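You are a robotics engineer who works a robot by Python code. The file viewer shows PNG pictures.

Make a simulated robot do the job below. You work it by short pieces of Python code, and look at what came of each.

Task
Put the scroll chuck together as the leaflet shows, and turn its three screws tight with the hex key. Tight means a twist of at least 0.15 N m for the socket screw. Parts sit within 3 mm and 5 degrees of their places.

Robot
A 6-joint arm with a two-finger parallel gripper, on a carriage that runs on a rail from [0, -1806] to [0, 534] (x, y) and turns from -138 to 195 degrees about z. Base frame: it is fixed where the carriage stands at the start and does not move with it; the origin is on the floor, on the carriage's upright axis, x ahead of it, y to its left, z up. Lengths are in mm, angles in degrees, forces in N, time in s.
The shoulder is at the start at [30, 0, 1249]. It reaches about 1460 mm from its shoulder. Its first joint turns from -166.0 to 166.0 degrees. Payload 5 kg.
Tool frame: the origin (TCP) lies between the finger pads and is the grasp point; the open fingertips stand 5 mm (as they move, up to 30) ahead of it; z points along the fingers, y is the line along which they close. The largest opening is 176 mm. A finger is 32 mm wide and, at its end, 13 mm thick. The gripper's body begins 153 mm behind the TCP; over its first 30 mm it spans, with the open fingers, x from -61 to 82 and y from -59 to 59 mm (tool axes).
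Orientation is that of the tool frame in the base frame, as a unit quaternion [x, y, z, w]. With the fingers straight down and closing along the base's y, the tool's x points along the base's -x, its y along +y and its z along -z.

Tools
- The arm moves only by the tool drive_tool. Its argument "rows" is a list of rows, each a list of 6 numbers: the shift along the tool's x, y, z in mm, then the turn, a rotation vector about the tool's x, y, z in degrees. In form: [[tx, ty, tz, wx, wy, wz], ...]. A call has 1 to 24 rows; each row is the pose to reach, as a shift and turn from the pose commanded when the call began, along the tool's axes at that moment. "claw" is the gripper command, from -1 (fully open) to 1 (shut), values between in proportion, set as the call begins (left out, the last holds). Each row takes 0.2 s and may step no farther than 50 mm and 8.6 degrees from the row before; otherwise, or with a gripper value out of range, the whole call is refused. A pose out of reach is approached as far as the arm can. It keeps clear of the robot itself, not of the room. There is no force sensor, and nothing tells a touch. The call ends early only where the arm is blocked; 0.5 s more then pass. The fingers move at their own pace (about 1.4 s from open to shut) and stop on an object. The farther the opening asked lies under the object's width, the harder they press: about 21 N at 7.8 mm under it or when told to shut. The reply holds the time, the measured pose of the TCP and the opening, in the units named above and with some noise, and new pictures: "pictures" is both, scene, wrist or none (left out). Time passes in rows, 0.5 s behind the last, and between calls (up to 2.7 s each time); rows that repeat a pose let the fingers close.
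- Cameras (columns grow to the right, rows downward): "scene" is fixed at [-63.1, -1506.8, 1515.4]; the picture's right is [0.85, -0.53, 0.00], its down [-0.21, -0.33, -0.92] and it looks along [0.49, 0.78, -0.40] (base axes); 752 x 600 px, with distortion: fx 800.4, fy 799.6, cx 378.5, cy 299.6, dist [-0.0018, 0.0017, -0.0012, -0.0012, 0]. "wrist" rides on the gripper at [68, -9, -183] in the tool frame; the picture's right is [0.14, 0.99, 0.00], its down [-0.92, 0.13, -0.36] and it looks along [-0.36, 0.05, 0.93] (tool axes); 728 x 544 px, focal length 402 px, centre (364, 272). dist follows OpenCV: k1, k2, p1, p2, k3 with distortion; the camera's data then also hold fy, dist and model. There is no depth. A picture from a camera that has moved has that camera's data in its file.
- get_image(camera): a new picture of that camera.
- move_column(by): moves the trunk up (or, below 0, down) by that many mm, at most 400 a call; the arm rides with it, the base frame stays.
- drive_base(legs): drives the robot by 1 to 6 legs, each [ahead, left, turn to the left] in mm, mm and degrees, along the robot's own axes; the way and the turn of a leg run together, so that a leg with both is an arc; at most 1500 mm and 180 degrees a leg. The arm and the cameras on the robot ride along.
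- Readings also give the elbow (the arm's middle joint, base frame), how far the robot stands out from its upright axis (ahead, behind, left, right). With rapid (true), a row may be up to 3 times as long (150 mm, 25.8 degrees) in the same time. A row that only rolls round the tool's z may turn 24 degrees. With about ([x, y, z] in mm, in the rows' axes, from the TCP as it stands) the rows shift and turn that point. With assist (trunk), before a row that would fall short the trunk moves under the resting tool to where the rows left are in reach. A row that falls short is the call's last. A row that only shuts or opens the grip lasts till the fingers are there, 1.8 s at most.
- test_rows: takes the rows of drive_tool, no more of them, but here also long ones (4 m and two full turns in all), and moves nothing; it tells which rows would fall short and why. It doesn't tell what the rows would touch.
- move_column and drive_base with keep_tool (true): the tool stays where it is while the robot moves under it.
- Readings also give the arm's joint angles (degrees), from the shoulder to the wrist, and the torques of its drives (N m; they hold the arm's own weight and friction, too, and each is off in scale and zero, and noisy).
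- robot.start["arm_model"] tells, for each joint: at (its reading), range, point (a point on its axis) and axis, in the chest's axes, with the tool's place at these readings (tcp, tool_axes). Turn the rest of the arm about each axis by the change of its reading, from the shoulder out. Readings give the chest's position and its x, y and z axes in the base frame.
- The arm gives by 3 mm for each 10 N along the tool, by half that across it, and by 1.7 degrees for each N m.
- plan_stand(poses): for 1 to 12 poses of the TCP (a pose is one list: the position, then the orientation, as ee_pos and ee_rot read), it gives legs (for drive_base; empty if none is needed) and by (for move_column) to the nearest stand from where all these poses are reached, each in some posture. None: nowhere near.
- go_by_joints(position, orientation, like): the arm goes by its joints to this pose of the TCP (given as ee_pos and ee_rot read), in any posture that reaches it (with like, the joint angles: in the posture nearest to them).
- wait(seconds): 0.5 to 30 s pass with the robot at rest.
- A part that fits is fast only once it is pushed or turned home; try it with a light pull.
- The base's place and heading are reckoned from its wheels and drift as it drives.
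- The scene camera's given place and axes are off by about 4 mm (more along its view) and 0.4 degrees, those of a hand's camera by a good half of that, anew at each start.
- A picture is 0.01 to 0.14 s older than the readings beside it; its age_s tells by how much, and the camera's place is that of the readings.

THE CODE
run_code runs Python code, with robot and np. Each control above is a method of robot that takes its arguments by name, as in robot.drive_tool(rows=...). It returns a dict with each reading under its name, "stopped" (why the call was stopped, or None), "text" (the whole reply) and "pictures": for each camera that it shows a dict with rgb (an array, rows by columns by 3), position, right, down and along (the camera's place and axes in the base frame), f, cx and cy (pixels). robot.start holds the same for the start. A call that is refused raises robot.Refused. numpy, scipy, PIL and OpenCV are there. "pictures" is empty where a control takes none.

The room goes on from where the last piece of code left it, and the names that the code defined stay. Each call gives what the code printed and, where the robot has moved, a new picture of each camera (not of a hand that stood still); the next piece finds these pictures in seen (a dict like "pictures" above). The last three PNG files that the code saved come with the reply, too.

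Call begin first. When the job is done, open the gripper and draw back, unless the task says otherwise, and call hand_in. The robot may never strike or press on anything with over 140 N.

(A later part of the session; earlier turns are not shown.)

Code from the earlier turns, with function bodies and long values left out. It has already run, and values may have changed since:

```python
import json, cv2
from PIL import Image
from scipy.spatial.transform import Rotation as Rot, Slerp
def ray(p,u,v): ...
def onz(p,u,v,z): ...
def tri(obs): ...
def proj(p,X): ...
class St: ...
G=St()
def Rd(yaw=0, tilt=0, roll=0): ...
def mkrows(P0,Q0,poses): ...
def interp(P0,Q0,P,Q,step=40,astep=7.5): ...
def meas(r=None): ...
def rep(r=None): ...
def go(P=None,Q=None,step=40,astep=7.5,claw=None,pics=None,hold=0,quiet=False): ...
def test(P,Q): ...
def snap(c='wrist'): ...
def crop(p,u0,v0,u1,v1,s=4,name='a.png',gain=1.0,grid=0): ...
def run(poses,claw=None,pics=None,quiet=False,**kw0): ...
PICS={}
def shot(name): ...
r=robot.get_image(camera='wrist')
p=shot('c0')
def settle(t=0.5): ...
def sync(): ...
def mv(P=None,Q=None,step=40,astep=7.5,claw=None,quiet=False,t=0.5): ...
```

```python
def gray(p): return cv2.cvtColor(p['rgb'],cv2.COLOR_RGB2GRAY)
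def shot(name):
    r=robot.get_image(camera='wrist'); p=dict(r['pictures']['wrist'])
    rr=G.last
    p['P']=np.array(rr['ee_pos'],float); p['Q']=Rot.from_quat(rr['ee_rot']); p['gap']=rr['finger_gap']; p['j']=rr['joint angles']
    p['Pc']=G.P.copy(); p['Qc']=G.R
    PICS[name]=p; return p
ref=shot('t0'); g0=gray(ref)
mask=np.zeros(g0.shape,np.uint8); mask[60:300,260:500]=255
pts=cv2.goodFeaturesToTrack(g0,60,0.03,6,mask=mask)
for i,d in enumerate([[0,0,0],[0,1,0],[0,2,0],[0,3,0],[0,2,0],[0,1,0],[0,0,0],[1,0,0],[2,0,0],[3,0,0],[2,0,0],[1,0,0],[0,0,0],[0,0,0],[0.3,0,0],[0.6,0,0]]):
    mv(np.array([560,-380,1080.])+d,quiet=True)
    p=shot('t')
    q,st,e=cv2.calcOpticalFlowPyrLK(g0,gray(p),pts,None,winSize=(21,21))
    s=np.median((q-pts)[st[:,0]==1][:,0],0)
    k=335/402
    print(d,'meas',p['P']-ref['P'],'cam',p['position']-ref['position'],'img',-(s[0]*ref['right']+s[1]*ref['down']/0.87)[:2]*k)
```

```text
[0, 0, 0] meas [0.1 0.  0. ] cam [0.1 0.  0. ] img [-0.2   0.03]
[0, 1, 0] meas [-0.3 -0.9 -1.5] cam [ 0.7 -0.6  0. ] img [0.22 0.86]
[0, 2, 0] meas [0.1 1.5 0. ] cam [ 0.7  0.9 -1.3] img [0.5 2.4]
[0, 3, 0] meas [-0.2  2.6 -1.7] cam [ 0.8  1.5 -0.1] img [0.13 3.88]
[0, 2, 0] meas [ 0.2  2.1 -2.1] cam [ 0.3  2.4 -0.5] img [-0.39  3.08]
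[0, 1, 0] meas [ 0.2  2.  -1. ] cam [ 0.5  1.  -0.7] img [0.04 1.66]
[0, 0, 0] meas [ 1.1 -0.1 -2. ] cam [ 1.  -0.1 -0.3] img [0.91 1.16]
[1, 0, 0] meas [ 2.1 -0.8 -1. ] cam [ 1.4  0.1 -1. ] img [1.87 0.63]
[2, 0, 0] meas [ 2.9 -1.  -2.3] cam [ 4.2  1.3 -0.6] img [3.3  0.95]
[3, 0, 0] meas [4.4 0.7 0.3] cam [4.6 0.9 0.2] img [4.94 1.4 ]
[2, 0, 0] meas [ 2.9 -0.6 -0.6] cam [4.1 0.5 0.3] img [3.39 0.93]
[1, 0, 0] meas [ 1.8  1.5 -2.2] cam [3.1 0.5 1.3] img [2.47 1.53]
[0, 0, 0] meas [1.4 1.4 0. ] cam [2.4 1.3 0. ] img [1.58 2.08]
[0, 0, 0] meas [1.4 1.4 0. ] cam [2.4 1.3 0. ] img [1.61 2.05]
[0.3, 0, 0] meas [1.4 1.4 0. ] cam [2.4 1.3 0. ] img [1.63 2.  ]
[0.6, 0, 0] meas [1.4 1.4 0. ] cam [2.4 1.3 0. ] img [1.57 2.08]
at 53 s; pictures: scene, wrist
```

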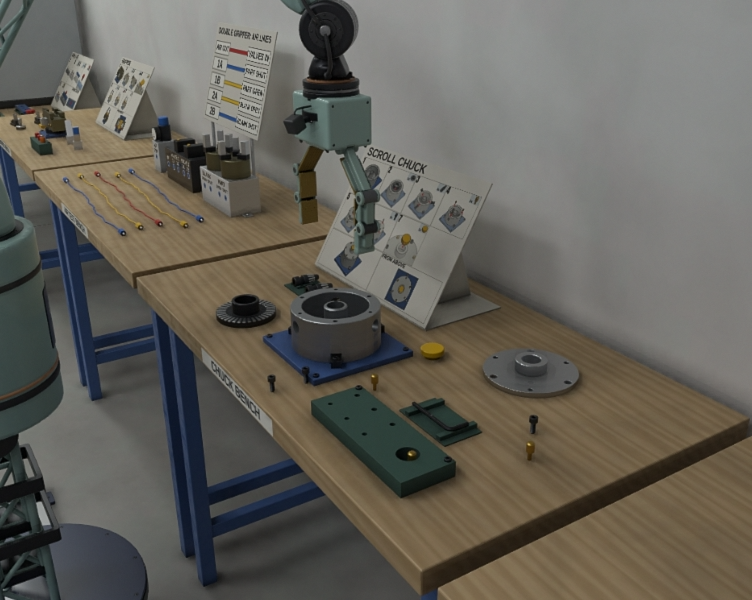

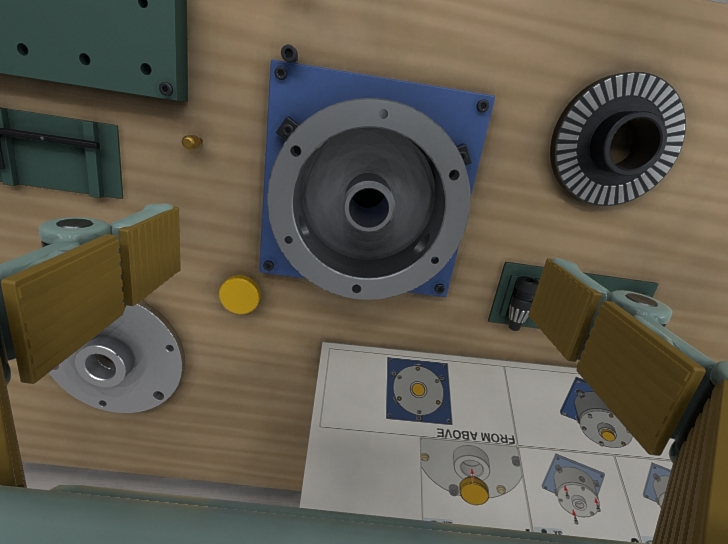

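```python
import pickle
for i,(yaw,z,dx,dy) in enumerate([(0,1020,0,0),(45,1030,0,0),(90,1020,0,0),(120,1060,0,0),(-45,1020,0,0),(-90,1030,0,0),(-135,1020,0,0),(-180,1040,0,0)]):
    mv([560+dx,-378+dy,z],Rd(yaw),astep=8.4)
    shot('c%d'%i)
Image.fromarray(np.vstack([np.hstack([PICS['c0']['rgb'],PICS['c2']['rgb']]),np.hstack([PICS['c5']['rgb'],PICS['c7']['rgb']])])).save('a.png')
crop(PICS['c0'],220,60,520,380,4,'b.png',gain=1.3,grid=20);
```

```text
t 53.9 pos [ 559.6 -378.1 1018.3] err [-0.4 -0.1 -1.7] rerr [ 0.23 -0.11  0.11] gap 176.2 stop None
t 55.9 pos [ 559.2 -379.1 1028.5] err [-0.8 -1.1 -1.5] rerr [ 0.26 -0.02 -0.18] gap 176.2 stop None
t 58.0 pos [ 560.1 -378.9 1018.7] err [ 0.1 -0.9 -1.3] rerr [ 0.24  0.24 -0.16] gap 176.2 stop None
t 59.7 pos [ 559.5 -378.8 1059.8] err [-0.5 -0.8 -0.2] rerr [-0.16 -0.04 -0.  ] gap 176.2 stop None
t 64.5 pos [ 558.7 -379.2 1019.5] err [-1.3 -1.2 -0.5] rerr [ 0.3   0.12 -0.03] gap 176.2 stop None
t 66.5 pos [ 560.2 -378.6 1030. ] err [ 0.2 -0.6  0. ] rerr [ 0.08 -0.24 -0.16] gap 176.2 stop None
t 68.5 pos [ 558.8 -379.1 1019.8] err [-1.2 -1.1 -0.2] rerr [ 0.15 -0.06 -0.08] gap 176.2 stop None
t 70.7 pos [ 559.1 -380.2 1040.2] err [-0.9 -2.2  0.2] rerr [0.11 0.   0.11] gap 176.2 stop None
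at 71 s; pictures: scene, wrist, a.png, b.png
```

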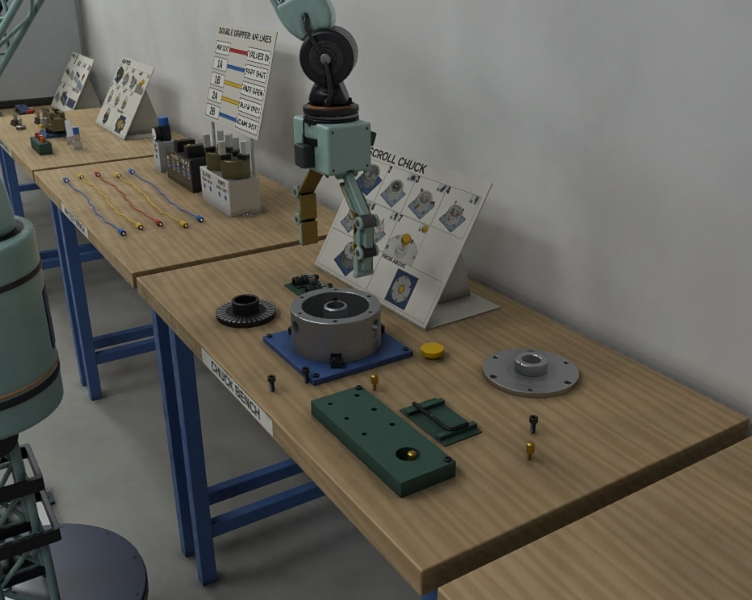

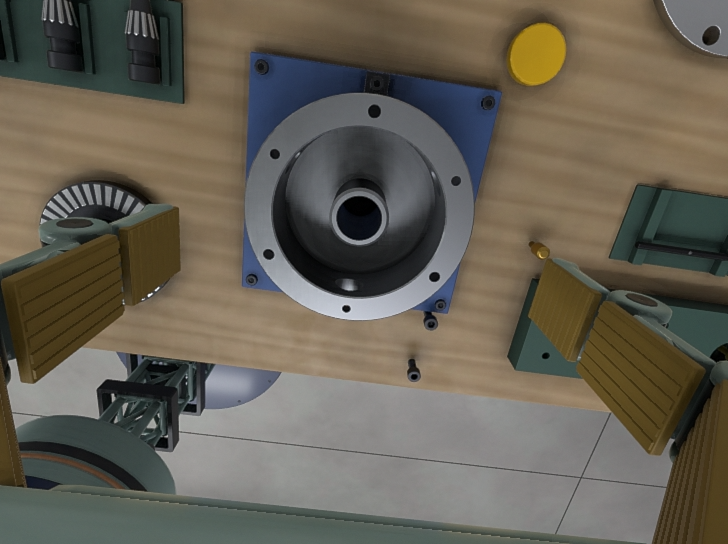

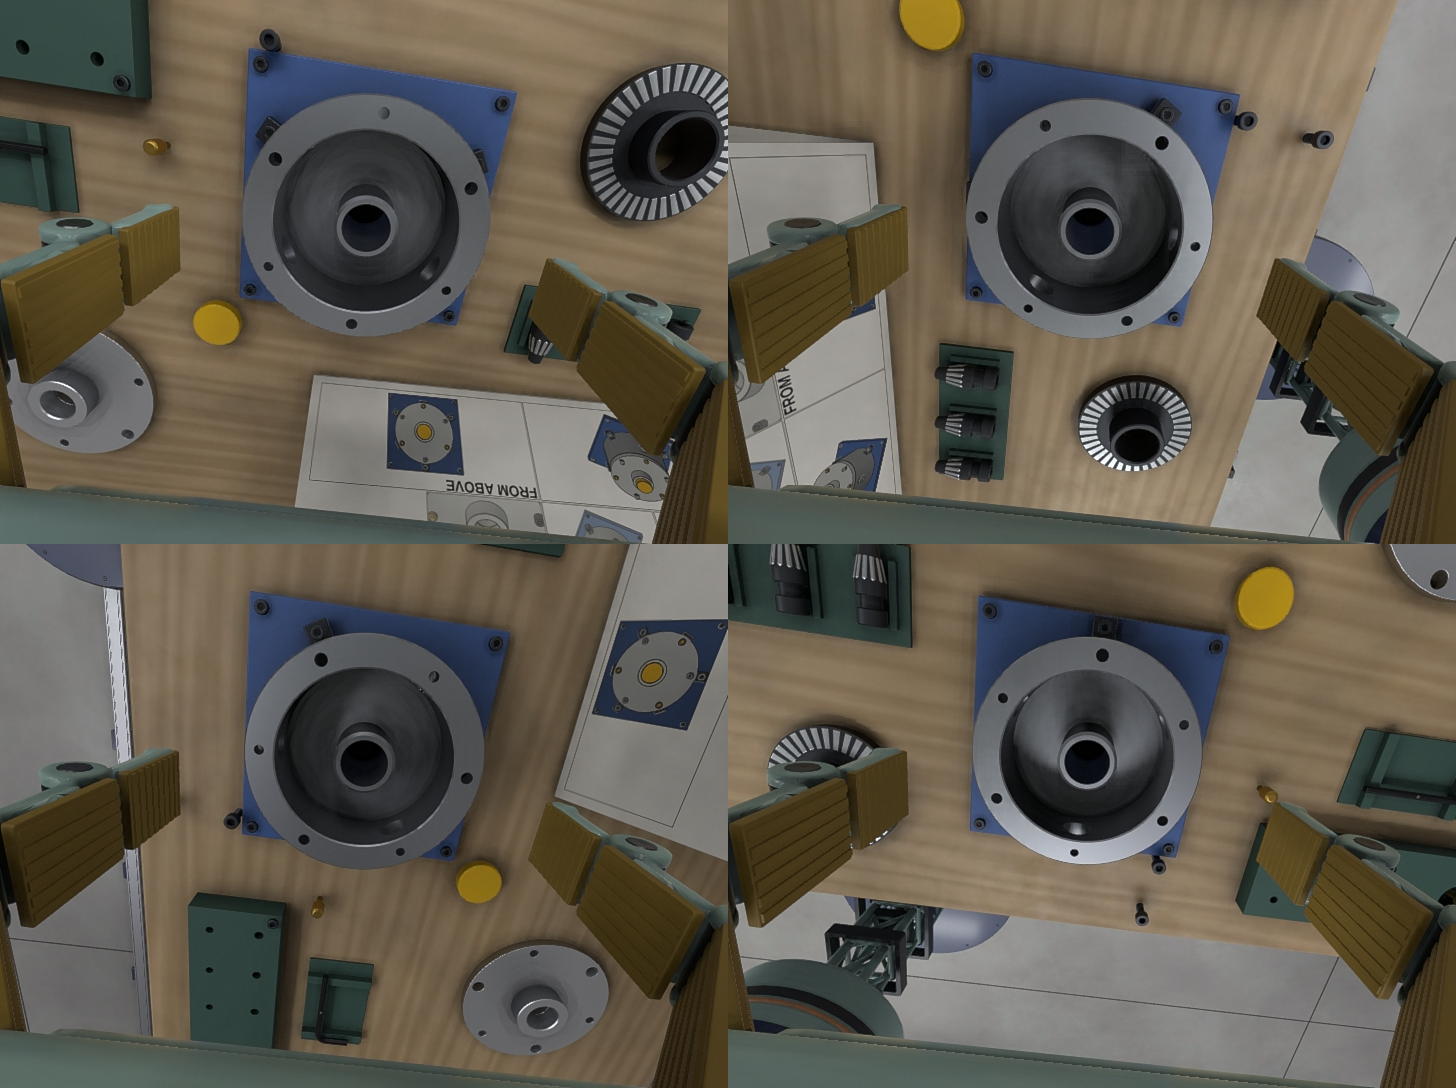

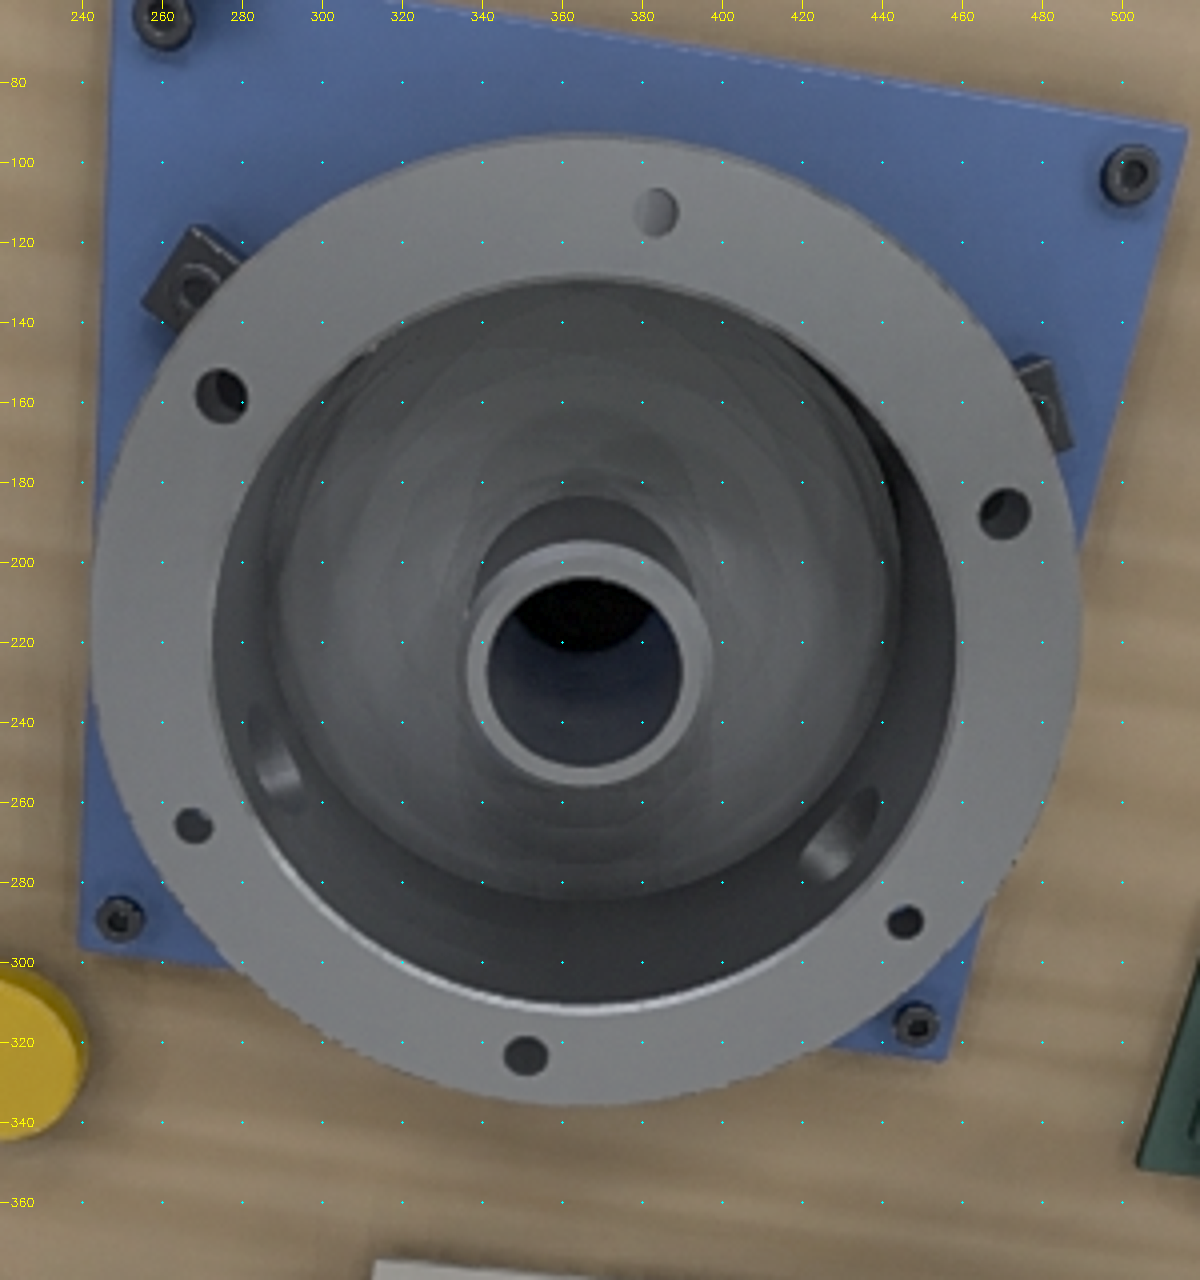

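```python
mv([600,-300,1040],Rd(-90),astep=8.4)
mv([660,-130,960],Rd(-30),astep=8.4); shot('p0')
mv([660,-130,960],Rd(30),astep=8.4); shot('p1')
mv([500,-150,1000],Rd(0),astep=8.4); shot('s0')
print(G.last['joint angles'])
Image.fromarray(np.vstack([np.hstack([PICS['p0']['rgb'],PICS['p1']['rgb']])])).save('a.png')
```

```text
t 73.8 pos [ 599.6 -300.3 1038.3] err [-0.4 -0.3 -1.7] rerr [-0.24 -0.08 -0.  ] gap 176.2 stop None
t 76.3 pos [ 657.4 -131.9  960.4] err [-2.6 -1.9  0.4] rerr [0.   0.   0.09] gap 176.2 stop None
t 78.8 pos [ 659.8 -130.9  959.5] err [-0.2 -0.9 -0.5] rerr [0.11 0.03 0.02] gap 176.2 stop None
t 80.7 pos [ 498.8 -151.5  997.7] err [-1.2 -1.5 -2.3] rerr [ 0.    0.23 -0.11] gap 176.2 stop None
[17.8, 30.5, 0.0, 139.5, -0.2, 10.2, -17.6]
at 81 s; pictures: scene, wrist, a.png
```

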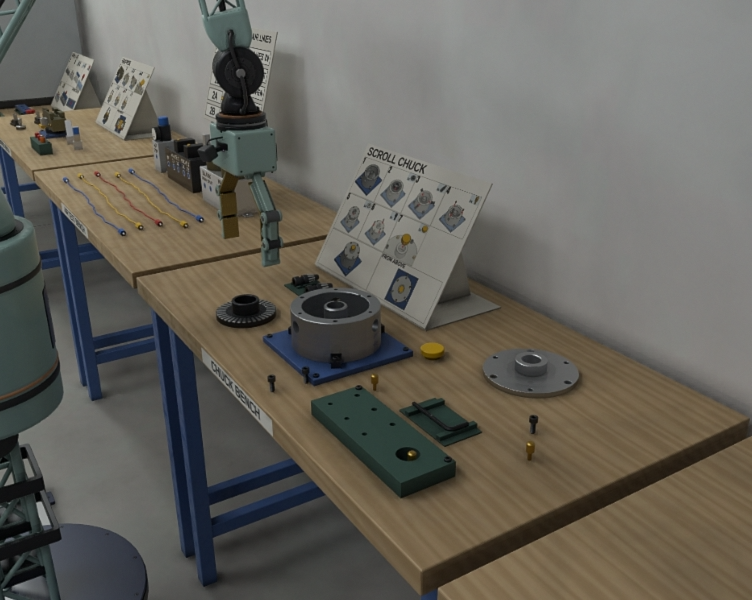

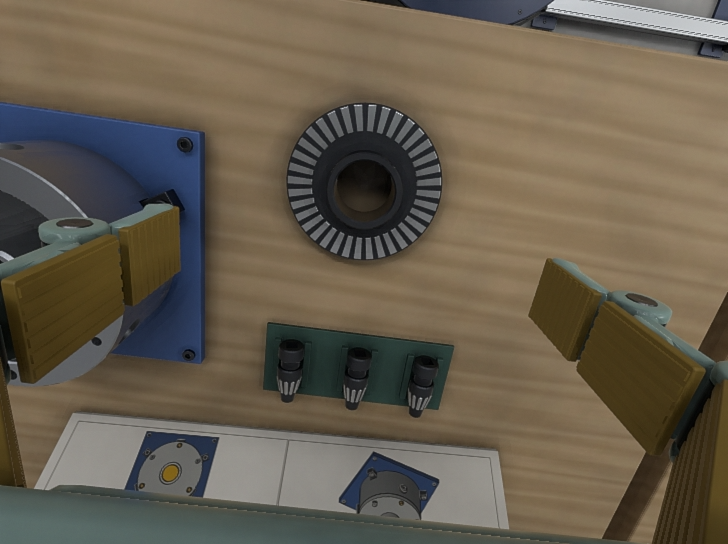

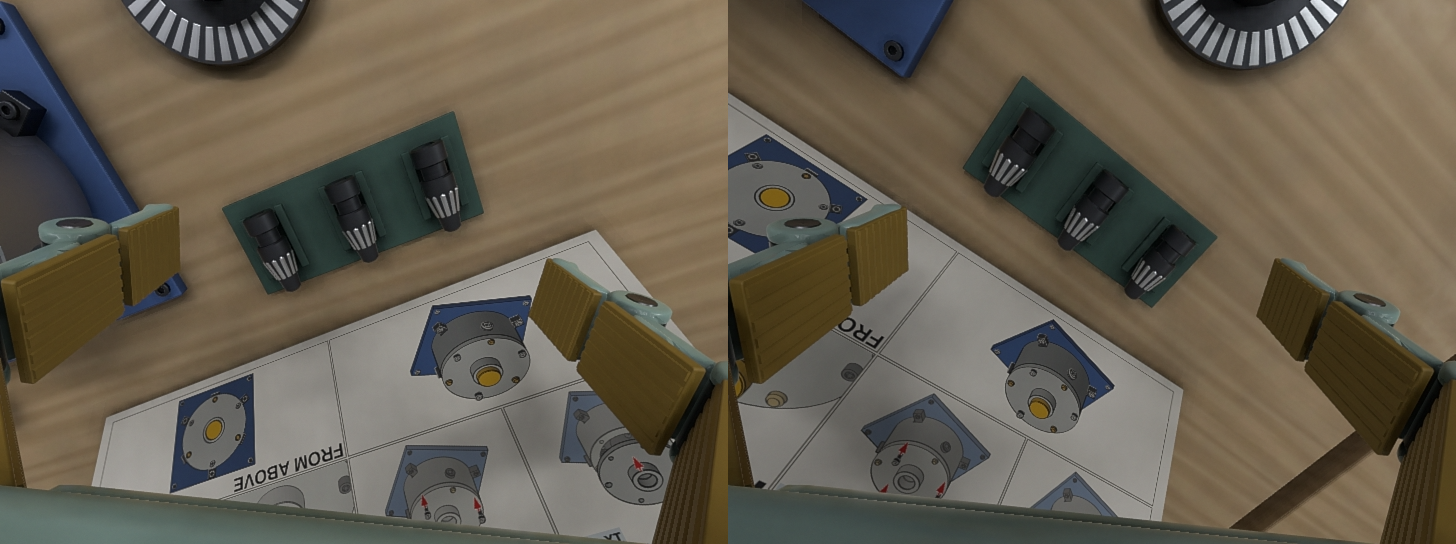

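```python
mv([500,-300,1050],Rd(0))
mv([470,-500,1030],Rd(0))
mv([460,-520,970],Rd(0)); shot('m0')
mv([480,-720,960],Rd(0)); shot('m1')
mv([560,-700,960],Rd(0)); shot('m2')
mv([640,-790,950],Rd(0)); shot('m3')
print(G.last['joint angles'])
mv([760,-640,970],Rd(0)); shot('m4')
print(G.last['joint angles'])
Image.fromarray(np.vstack([np.hstack([PICS['m0']['rgb'],PICS['m1']['rgb']]),np.hstack([PICS['m2']['rgb'],PICS['m3']['rgb']])])).save('a.png')
```

```text
t 82.6 pos [ 500.9 -298.8 1047.9] err [ 0.9  1.2 -2.1] rerr [0.11 0.   0.  ] gap 176.2 stop None
t 84.8 pos [ 467.7 -500.5 1028.1] err [-2.3 -0.5 -1.9] rerr [0.11 0.   0.  ] gap 176.2 stop None
t 86.1 pos [ 461.2 -520.1  970.3] err [ 1.2 -0.1  0.3] rerr [0. 0. 0.] gap 176.2 stop None
t 88.2 pos [ 477.2 -721.3  959.2] err [-2.8 -1.3 -0.8] rerr [0.11 0.   0.  ] gap 176.2 stop None
t 89.7 pos [ 560.4 -701.5  960.3] err [ 0.4 -1.5  0.3] rerr [0.11 0.   0.  ] gap 176.2 stop None
t 91.4 pos [ 639.4 -790.7  950.5] err [-0.6 -0.7  0.5] rerr [ 0.11 -0.11  0.  ] gap 176.2 stop None
[52.4, 61.2, 0.0, 64.6, 0.1, 54.2, -52.4]
t 93.4 pos [ 759.  -640.4  969.3] err [-1.  -0.4 -0.7] rerr [0.11 0.   0.  ] gap 176.2 stop None
[41.4, 57.7, 0.0, 70.5, 0.0, 51.8, -41.4]
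at 93 s; pictures: scene, wrist, a.png
```

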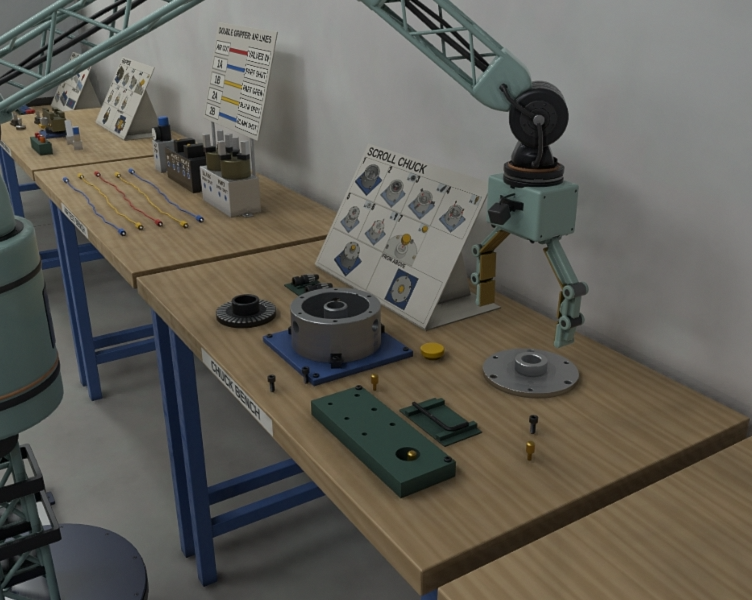

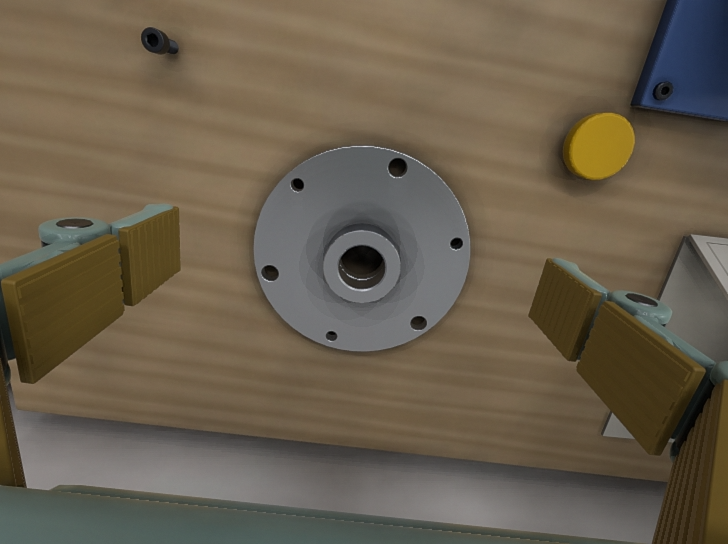

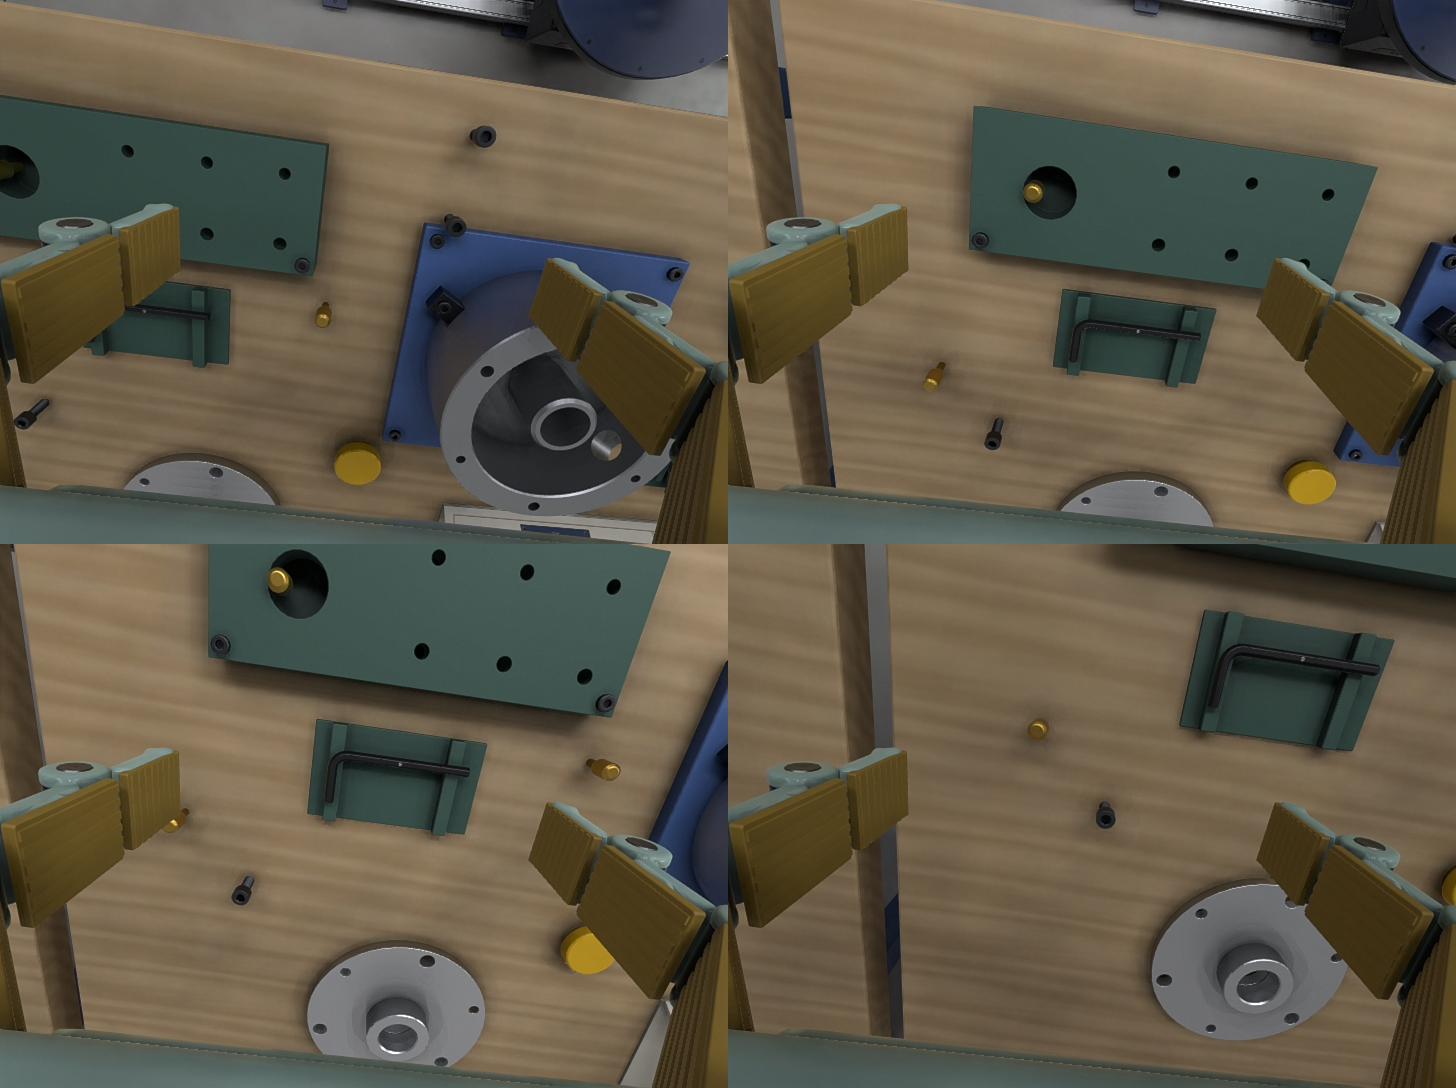

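```python
from scipy.optimize import least_squares
from scipy.ndimage import map_coordinates, gaussian_filter
def camR(p): 
    return Rot.from_matrix(np.stack([p['right'],p['down'],p['along']],1))
# nominal hand-eye from the given data
Ts=[];Rs=[]
for k,p in PICS.items():
    Ts.append(p['Q'].inv().apply(p['position']-p['P'])); Rs.append((p['Q'].inv()*camR(p)).as_quat())
HE_t0=np.mean(Ts,0); HE_R0=Rot.from_quat(Rs).mean()
print(HE_t0,np.std(Ts,0),HE_R0.as_matrix().T.round(4).tolist(), np.std((HE_R0.inv()*Rot.from_quat(Rs)).as_rotvec(degrees=True),0))
class HE: t=HE_t0.copy(); R=HE_R0; f=401.8; cx=363.5; cy=271.5
def mkcam(P,Q,t=None,R=None):
    t=HE.t if t is None else t; R=HE.R if R is None else R
    M=(Q*R).as_matrix()
    return dict(position=P+Q.apply(t),right=M[:,0],down=M[:,1],along=M[:,2],f=HE.f,cx=HE.cx,cy=HE.cy)
def toolpose(p):
    # blend of the two noisy readings
    Q2=camR(p)*HE_R0.inv(); P2=p['position']-Q2.apply(HE_t0)
    return (p['P']+P2)/2, Rot.from_quat([p['Q'].as_quat(),Q2.as_quat()]).mean()
def cam(p):
    if 'Pf' in p: return mkcam(p['Pf'],p['Qf'])
    return mkcam(*toolpose(p))
def rays(c,uv):
    uv=np.atleast_2d(uv)
    return np.outer((uv[:,0]-c['cx'])/c['f'],c['right'])+np.outer((uv[:,1]-c['cy'])/c['f'],c['down'])+c['along']
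def back(c,uv,z):
    d=rays(c,uv); return c['position']+d*((z-c['position'][2])/d[:,2])[:,None]
def circ(C,r,n=60,a0=0,a1=360,ax=None):
    a=np.radians(np.linspace(a0,a1,n,endpoint=False))
    if ax is None: e1,e2=np.array([1.,0,0]),np.array([0,1.,0])
    else:
        ax=np.array(ax,float); ax/=np.linalg.norm(ax); e1=np.cross([0,0,1.],ax) if abs(ax[2])<0.9 else np.cross(ax,np.cross([1.,0,0],ax)); e1/=np.linalg.norm(e1); e2=np.cross(ax,e1)
    return np.array(C,float)+r*(np.outer(np.cos(a),e1)+np.outer(np.sin(a),e2))
def fimg(p):
    if 'fl' not in p: p['fl']=np.stack([gaussian_filter(p['rgb'][...,i].astype(float),0.6) for i in range(3)],-1)
    return p['fl']
def findedge(p,uv,nrm,w=3,pol=0,thr=4,wt=(.3,.5,.2)):
    # pol>0: brighter along nrm
    im=fimg(p); s=np.arange(-w-.5,w+.51,0.25)
    X=uv[:,None,:]+nrm[:,None,:]*s[None,:,None]
    V=np.stack([map_coordinates(im[...,i],[X[...,1],X[...,0]],order=1,mode='nearest') for i in range(3)],-1)
    D=V[:,4:]-V[:,:-4]; sm=s[2:-2]
    g=(D@np.array(wt))*pol if pol else np.sqrt((D**2).mean(-1))
    g=gaussian_filter(g,(0,1.2))
    i=np.argmax(g,1); ok=(i>0)&(i<len(sm)-1)&(g[np.arange(len(i)),i]>thr)
    i=np.clip(i,1,len(sm)-2); ar=np.arange(len(i))
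    a,b,c=g[ar,i-1],g[ar,i],g[ar,i+1]; off=np.clip(0.5*(a-c)/(a-2*b+c-1e-9),-1,1)*0.25
    out=uv+nrm*(sm[i]+off)[:,None]
    ok&=(out[:,0]>2)&(out[:,0]<725)&(out[:,1]>2)&(out[:,1]<541)
    return out,ok
def circedges(p,c,C,r,w=3,pol=0,n=None,a0=0,a1=360,thr=4,ax=None,wt=(.3,.5,.2)):
    n=n or int(np.clip(r*5,20,90))
    uv=proj(c,circ(C,r,n,a0,a1,ax)); t=proj(c,circ(C,r,n,a0+.5,a1+.5,ax))-uv
    o=proj(c,circ(C,r*1.01,n,a0,a1,ax))-uv
    nr=np.stack([t[:,1],-t[:,0]],1); nr/=np.linalg.norm(nr,axis=1)[:,None]; nr*=np.sign((nr*o).sum(1))[:,None]
    e,ok=findedge(p,uv,nr,w,pol,thr,wt); return e[ok]
def cres(c,e,C,r):
    X=back(c,e,C[2]); return (np.hypot(X[:,0]-C[0],X[:,1]-C[1])-r)*c['f']/np.linalg.norm(np.array(C)-c['position'])
def draw(p,curves,box,s=4,name='a.png',gain=1.2,c=None,pts=(),grid=0):
    c=c or cam(p); im=np.ascontiguousarray(crop(p,*box,s,None,gain,grid)); o=np.array([round(box[0]),round(box[1])])
    for X in curves:
        for q in np.atleast_2d(proj(c,X)): cv2.circle(im,tuple(int(v) for v in np.round((q-o+.5)*s-.5)),1,(255,0,0),-1)
    for E in pts:
        for q in np.atleast_2d(E): cv2.circle(im,tuple(int(v) for v in np.round((q-o+.5)*s-.5)),1,(0,255,0),-1)
    if name: Image.fromarray(im).save(name)
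    return im
h0=[(383.5,112),(470.5,187.5),(445.5,290),(351,323),(268,266),(275,158)]
h7=[(346,309),(269,254.5),(275,154),(374.5,111),(456,181),(434.5,277)]
H=np.array([tri([(cam(PICS['c0']),*a),(cam(PICS['c7']),*b)])[0] for a,b in zip(h0,h7)]); print(H,H.mean(0))
print(np.hypot(*(H-H.mean(0))[:,:2].T),np.degrees(np.arctan2(*(H-H.mean(0))[:,1::-1].T)))
print(tri([(cam(PICS['c0']),365.5,227),(cam(PICS['c7']),359,218)]))
```

```text
[  67.44   -9.38 -181.94] [0.64 1.09 0.6 ] [[0.1383, 0.9904, 0.0004], [-0.9229, 0.129, -0.3627], [-0.3592, 0.0498, 0.9319]] [0.08 0.06 0.08]
[[ 488.68 -375.27  947.63]
 [ 524.21 -314.72  947.61]
 [ 594.76 -315.    947.88]
 [ 629.83 -375.83  946.8 ]
 [ 594.25 -436.54  947.89]
 [ 523.69 -436.46  947.24]] [ 559.24 -375.64  947.51]
[70.56 70.27 70.27 70.59 70.25 70.45] [ 179.7   119.9    59.64   -0.16  -60.1  -120.3 ]
(array([ 559.25, -375.58,  944.84]), [0.09, 0.09])
at 93 s; pictures: none, as the robot has not moved
```

```python
names=['c%d'%i for i in range(8)]+['t0']
geo0=np.array([559.24,-375.64,947.5,70.4,-0.2,2.9,3.4,82.,61.,16.,945.])
def chuck_circles(g):
    cx,cy,z,R,a0,rp,rs,ro,ri,rb,zb=g
    L=[]
    for k in range(6):
        a=np.radians(a0+60*k); L.append((np.array([cx+R*np.cos(a),cy+R*np.sin(a),z]),rs if k%2==0 else rp,1))
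    L.append((np.array([cx,cy,zb]),rb,1))
    return L
p=PICS['c0'];c=cam(p)
for uv in [(243,220),(490,220),(272,220),(458,220),(341,227),(390,227),(336,227),(396,227)]:
    X=back(c,uv,947.5)[0]; print(uv,np.hypot(X[0]-559.24,X[1]+375.64))
def ba(names,geo0,E):
    n=len(names)
    def unpack(x):
        g=x[:len(geo0)]; h=x[len(geo0):len(geo0)+6]; d=x[len(geo0)+6:].reshape(n,6); return g,h,d
    TP=[toolpose(PICS[k]) for k in names]
    def f(x):
        g,h,d=unpack(x); t=HE_t0+h[:3]; R=HE_R0*Rot.from_rotvec(h[3:],degrees=True); L=chuck_circles(g); res=[]
        for i,k in enumerate(names):
            c=mkcam(TP[i][0]+d[i,:3],Rot.from_rotvec(d[i,3:],degrees=True)*TP[i][1],t,R)
            for j,e in E[k].items():
                if len(e): res.append(cres(c,e,L[j][0],L[j][1])/0.3)
        res+= [d[:,:3].ravel()/0.6,d[:,3:].ravel()/0.06,h[:3]/2.5,h[3:]/0.3]
        return np.concatenate(res)
    s=least_squares(f,np.r_[geo0,np.zeros(6+6*n)],loss='soft_l1')
    g,h,d=unpack(s.x); print('rms',np.sqrt(np.mean(s.fun**2)))
    cov=np.linalg.pinv(s.jac.T@s.jac); sd=np.sqrt(np.diag(cov))
    print('geo',g,'\nsd',sd[:len(g)],'\nhe',h,sd[len(g):len(g)+6]); print(d)
    HE.t=HE_t0+h[:3]; HE.R=HE_R0*Rot.from_rotvec(h[3:],degrees=True)
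    for i,k in enumerate(names):
        PICS[k]['Pf']=TP[i][0]+d[i,:3]; PICS[k]['Qf']=Rot.from_rotvec(d[i,3:],degrees=True)*TP[i][1]
    return g
geo=geo0.copy()
for it,w in enumerate([4,1.5]):
    E={k:{j:circedges(PICS[k],cam(PICS[k]),C,r,w=w if r>5 else min(w,3),pol=pol) for j,(C,r,pol) in enumerate(chuck_circles(geo))} for k in names}
    geo=ba(names,geo,E)
draw(PICS['c0'],[circ(C,r) for C,r,_ in chuck_circles(geo)]+[circ(geo[:3],82,200),circ(geo[:3],61,200)],(220,60,520,380));
```

```text
(243, 220) 78.84377745453196
(490, 220) 80.15754271957702
(272, 220) 60.30789170350427
(458, 220) 59.627553247002595
(341, 227) 15.9063891798358
(390, 227) 15.801502232854602
(336, 227) 19.13468834071775
(396, 227) 19.679182510737625
rms 0.590244146947023
code15:29: RuntimeWarning: invalid value encountered in sqrt
  cov=np.linalg.pinv(s.jac.T@s.jac); sd=np.sqrt(np.diag(cov))
geo [ 559.59 -375.65  949.92   69.76   -0.19    3.17    3.95   82.37   61.33   15.72  949.02] 
sd [0.23 0.25 3.77 0.74 0.31 0.04 0.04  nan 0.   0.17 3.77] 
he [-0.17  1.03  0.07 -0.04 -0.11 -0.06] [0.77 0.49 2.5  0.05 0.12 0.29]
[[ 0.3  -0.55 -0.09  0.01 -0.02  0.01]
 [ 0.73  0.66  0.25 -0.01  0.01  0.01]
 [-0.48  0.09  0.14 -0.02  0.    0.04]
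 [-0.03 -0.31  0.26  0.01  0.01 -0.07]
 [-0.15  0.69 -0.22  0.   -0.01 -0.01]
 [-0.14  0.1  -0.48  0.03  0.02 -0.01]
 [ 0.13 -0.17 -0.   -0.02  0.01 -0.01]
 [ 0.04  0.05  0.35 -0.01  0.01 -0.02]
 [-0.23 -0.34 -0.26 -0.03  0.    0.05]]
rms 0.4284134429079589
geo [ 559.6  -375.66  949.66   69.83   -0.19    3.18    3.95   82.59   61.69   15.73  948.77] 
sd [0.23 0.25 3.74 0.73 0.31 0.03 0.04 0.   0.   0.16 3.75] 
he [-0.18  0.97  0.07 -0.03 -0.1  -0.05] [0.76 0.49 2.5  0.05 0.12 0.29]
[[ 0.29 -0.55 -0.1   0.01 -0.02  0.01]
 [ 0.72  0.64  0.25 -0.01  0.01  0.01]
 [-0.48  0.08  0.07 -0.01  0.01  0.05]
 [-0.04 -0.29  0.25  0.01 -0.   -0.06]
 [-0.16  0.69 -0.17  0.01 -0.01 -0.03]
 [-0.12  0.12 -0.41  0.03  0.03  0.  ]
 [ 0.16 -0.17  0.03 -0.02  0.01 -0.  ]
 [ 0.02  0.06  0.29 -0.02  0.   -0.02]
 [-0.22 -0.37 -0.24 -0.02 -0.    0.05]]
at 93 s; pictures: a.png
```

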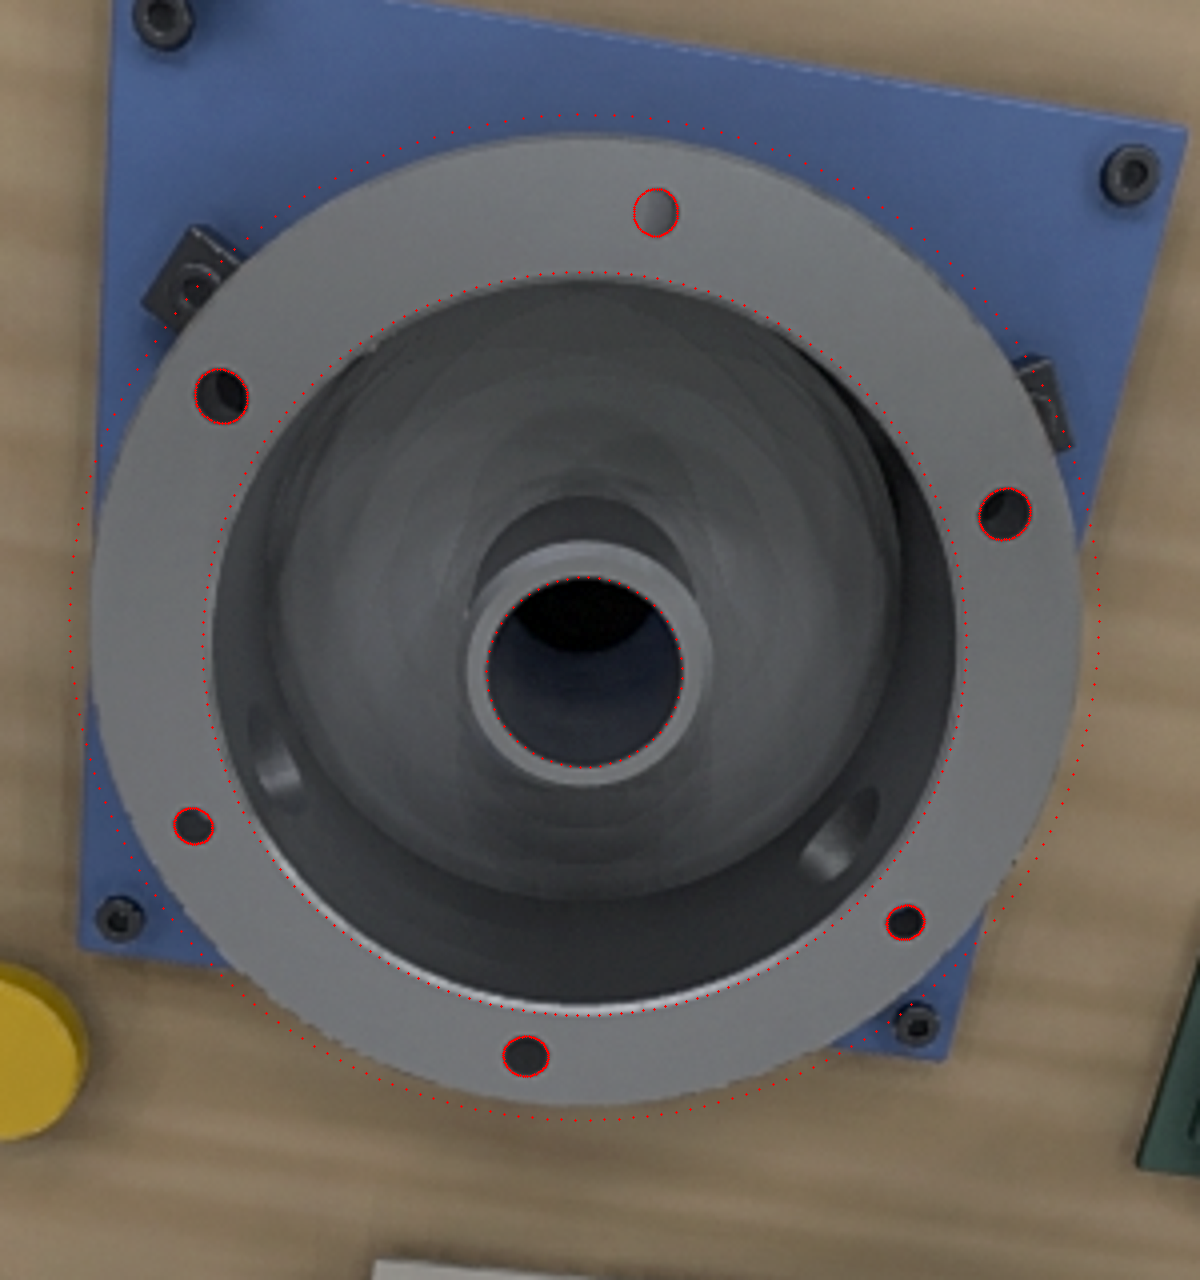

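```python
mv([700,-560,1060],Rd(0),quiet=True)
views=[([640,-450,1030],Rd(0)),([640,-300,1030],Rd(0)),([560,-376,1180],Rd(0)),([480,-376,1010],Rd(0,12)),([560,-376,1030],Rd(0,-25)),([560,-376,1060],Rd(0,0,25)),([560,-376,1060],Rd(0,0,-20)),
 ([560,-376,1060],Rd(-60,0)),([590,-324,1000],Rd(-120,25)),([560,-376,1060],Rd(0,0)),([590,-428,1000],Rd(120,25)),([560,-376,1060],Rd(60,0))]
for i,(P,Q) in enumerate(views):
    if i in(9,):
        mv([560,-376,1060],Rd(-60),quiet=True)
    if i==10: mv([560,-376,1060],Rd(90),quiet=True)
    mv(P,Q,astep=8.4); shot('d%d'%i); print(G.last['joint angles'])
Image.fromarray(np.vstack([np.hstack([PICS['d3']['rgb'],PICS['d8']['rgb']]),np.hstack([PICS['d10']['rgb'],PICS['d4']['rgb']])])).save('a.png')
```

```text
t 96.8 pos [ 640.4 -451.7 1028. ] err [ 0.4 -1.7 -2. ] rerr [0.11 0.11 0.  ] gap 176.2 stop None
[36.5, 39.8, 0.0, 104.8, 0.1, 35.4, -36.6]
t 98.6 pos [ 638.7 -302.8 1030.9] err [-1.3 -2.8  0.9] rerr [ 0.11 -0.11 -0.11] gap 176.2 stop None
[26.4, 35.3, 0.0, 115.6, 0.1, 29.1, -26.4]
t 100.5 pos [ 559.  -377.2 1179.7] err [-1.  -1.2 -0.3] rerr [0. 0. 0.] gap 176.2 stop None
[35.6, 23.3, 0.0, 114.0, 0.1, 42.7, -35.7]
t 102.7 pos [ 477.9 -377.  1009.6] err [-2.1 -1.  -0.4] rerr [0.09 0.07 0.24] gap 176.2 stop None
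[44.9, 31.3, 0.0, 134.4, 55.6, 10.3, -99.6]
t 105.4 pos [ 559.9 -377.6 1029.2] err [-0.1 -1.6 -0.8] rerr [-0.05  0.18 -0.22] gap 176.0 stop None
[29.3, 42.5, 0.0, 103.9, -14.4, 56.8, -18.7]
t 107.5 pos [ 559.1 -377.  1058.2] err [-0.9 -1.  -1.8] rerr [0.29 0.02 0.11] gap 176.0 stop None
[24.1, 30.7, 0.0, 128.4, -66.6, 24.6, 38.4]
t 110.1 pos [ 559.8 -375.9 1060.1] err [-0.2  0.1  0.1] rerr [ 0.04 -0.19 -0.27] gap 176.0 stop None
[42.9, 36.9, 0.0, 110.0, 19.7, 48.6, -57.8]
t 112.7 pos [ 560.2 -376.4 1059.9] err [ 0.2 -0.4 -0.1] rerr [ 0.04 -0.16 -0.  ] gap 176.0 stop None
[35.4, 31.6, 0.0, 118.9, 0.1, 29.4, 24.5]
t 115.1 pos [ 589.3 -326.3  999.7] err [-0.7 -2.3 -0.3] rerr [-0.06 -0.08  0.04] gap 176.0 stop None
[17.9, 39.4, 0.0, 119.1, -44.9, 35.8, 142.3]
t 120.5 pos [ 559.5 -376.3 1058.8] err [-0.5 -0.3 -1.2] rerr [-0.11  0.11 -0.23] gap 176.0 stop None
[35.4, 31.6, 0.0, 118.8, -0.2, 29.5, -35.2]
t 125.6 pos [ 588.4 -430.2  998.7] err [-1.6 -2.2 -1.3] rerr [ 0.09  0.03 -0.12] gap 176.0 stop None
[41.2, 48.4, 0.0, 94.2, 8.9, 61.6, -167.1]
t 128.1 pos [ 559.3 -377.2 1058.8] err [-0.7 -1.2 -1.2] rerr [ 0.11 -0.2   0.16] gap 176.0 stop None
[35.6, 31.6, 0.0, 118.9, 0.4, 29.4, -96.0]
at 128 s; pictures: scene, wrist, a.png
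```

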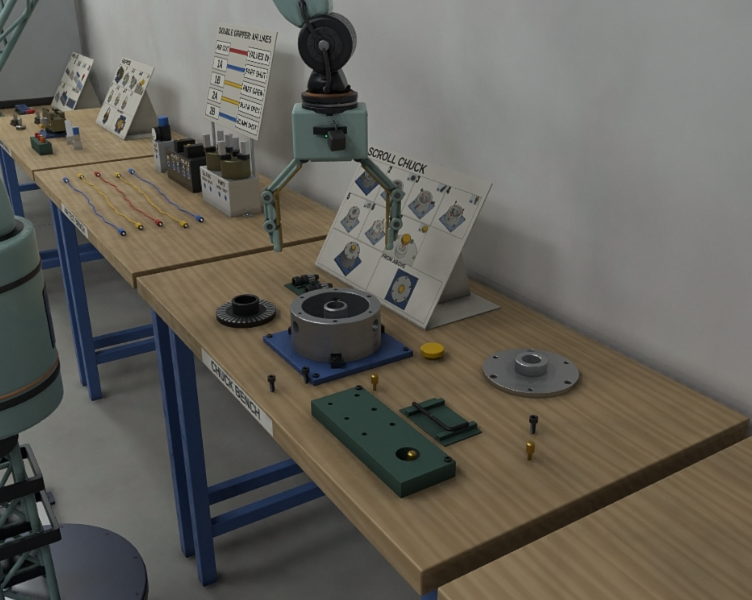

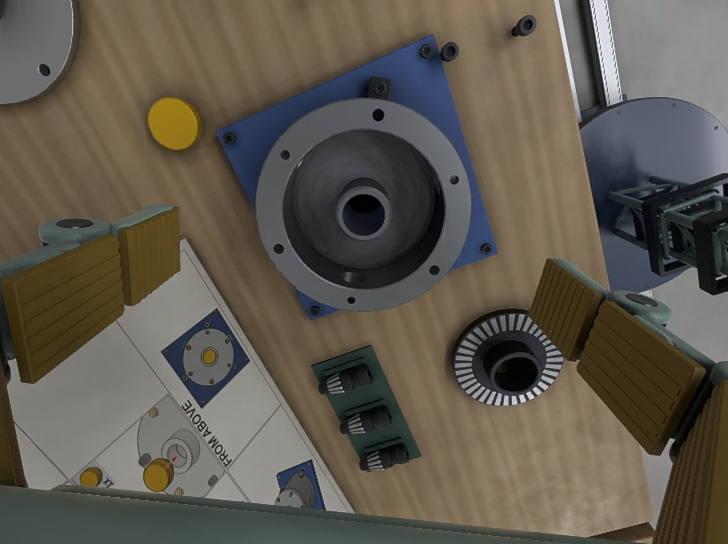

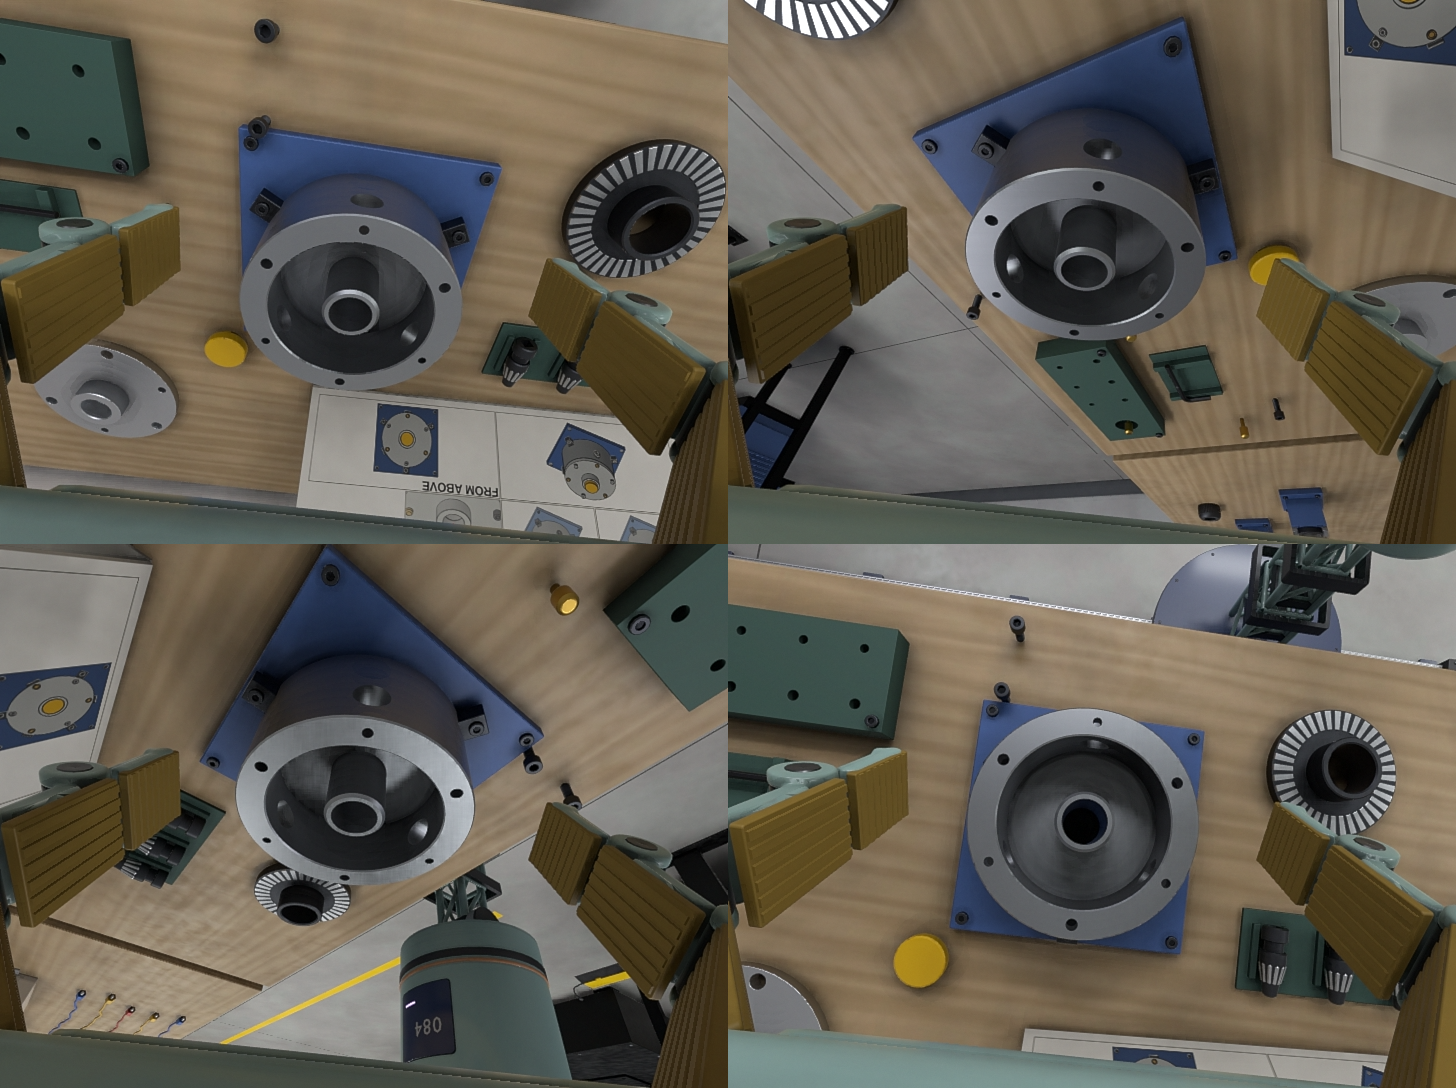

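```python
names=['c%d'%i for i in range(8)]+['t0']+['d%d'%i for i in range(12)]
def fingermask(e):
    # true where a pixel is clear of the open fingers and the body
    u,v=e[:,0],e[:,1]
    bad=((u<184)&(v>198)&(v<390))|((u>524)&(v>252)&(v<460))|(v>478)
    return ~bad
for it,w in enumerate([4,2,1.5]):
    E={k:{j:circedges(PICS[k],cam(PICS[k]),C,r,w=w if r>5 else min(w,3),pol=pol) for j,(C,r,pol) in enumerate(chuck_circles(geo))} for k in names}
    E={k:{j:e[fingermask(e)] for j,e in E[k].items()} for k in names}
    import io,contextlib
    if it<2:
        with contextlib.redirect_stdout(io.StringIO()): geo=ba(names,geo,E)
    else: geo=ba(names,geo,E)
print(HE.t)
a=crop(PICS['d3'],330,170,410,250,6,None,1.3,10); b=crop(PICS['d8'],335,120,415,200,6,None,1.3,10); c=crop(PICS['d10'],335,120,415,200,6,None,1.3,10)
Image.fromarray(np.hstack([a,b,c])).save('a.png')
```

```text
rms 0.45916821851156486
geo [ 559.69 -375.97  948.33   69.92   -0.02    3.17    3.94  100.63   72.67   15.76  947.39] 
sd [0.17 0.18 0.9  0.2  0.1  0.01 0.01 0.   0.   0.05 0.9 ] 
he [-0.17  0.84  0.92 -0.   -0.04 -0.21] [0.29 0.29 1.19 0.03 0.05 0.09]
[[ 0.42 -0.93 -0.21  0.   -0.03  0.02]
 [ 0.89  0.31  0.15 -0.01  0.    0.01]
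 [-0.32 -0.2  -0.05 -0.    0.01  0.05]
 [ 0.08 -0.53  0.19  0.02 -0.   -0.06]
 [-0.08  0.31 -0.29  0.01 -0.01 -0.02]
 [-0.09 -0.23 -0.51  0.02  0.03  0.01]
 [ 0.19 -0.46 -0.1  -0.03  0.01  0.  ]
 [ 0.07 -0.18  0.2  -0.02  0.01 -0.01]
 [-0.06 -0.75 -0.27 -0.03 -0.01  0.06]
 [-0.16  0.77  0.4   0.01  0.01 -0.02]
 [ 0.32  1.15 -0.06 -0.01 -0.02  0.04]
 [-0.53 -0.33  0.01  0.01  0.01 -0.01]
 [-0.16 -0.14  0.21  0.01  0.02  0.01]
 [-0.74  0.43  0.15  0.03  0.03  0.02]
 [ 0.4   0.81  1.11  0.01 -0.02 -0.07]
 [-0.   -0.37 -0.31 -0.01  0.    0.01]
 [ 0.07  0.06 -0.85  0.02  0.01 -0.03]
 [-0.22  0.12 -0.21  0.05  0.01 -0.06]
 [-0.14 -0.15  0.35  0.01 -0.03  0.04]
 [ 0.25  0.76  0.38  0.02 -0.01  0.  ]
 [-0.05  0.16 -0.09  0.    0.   -0.04]]
[  67.27   -8.54 -181.02]
at 128 s; pictures: a.png
```

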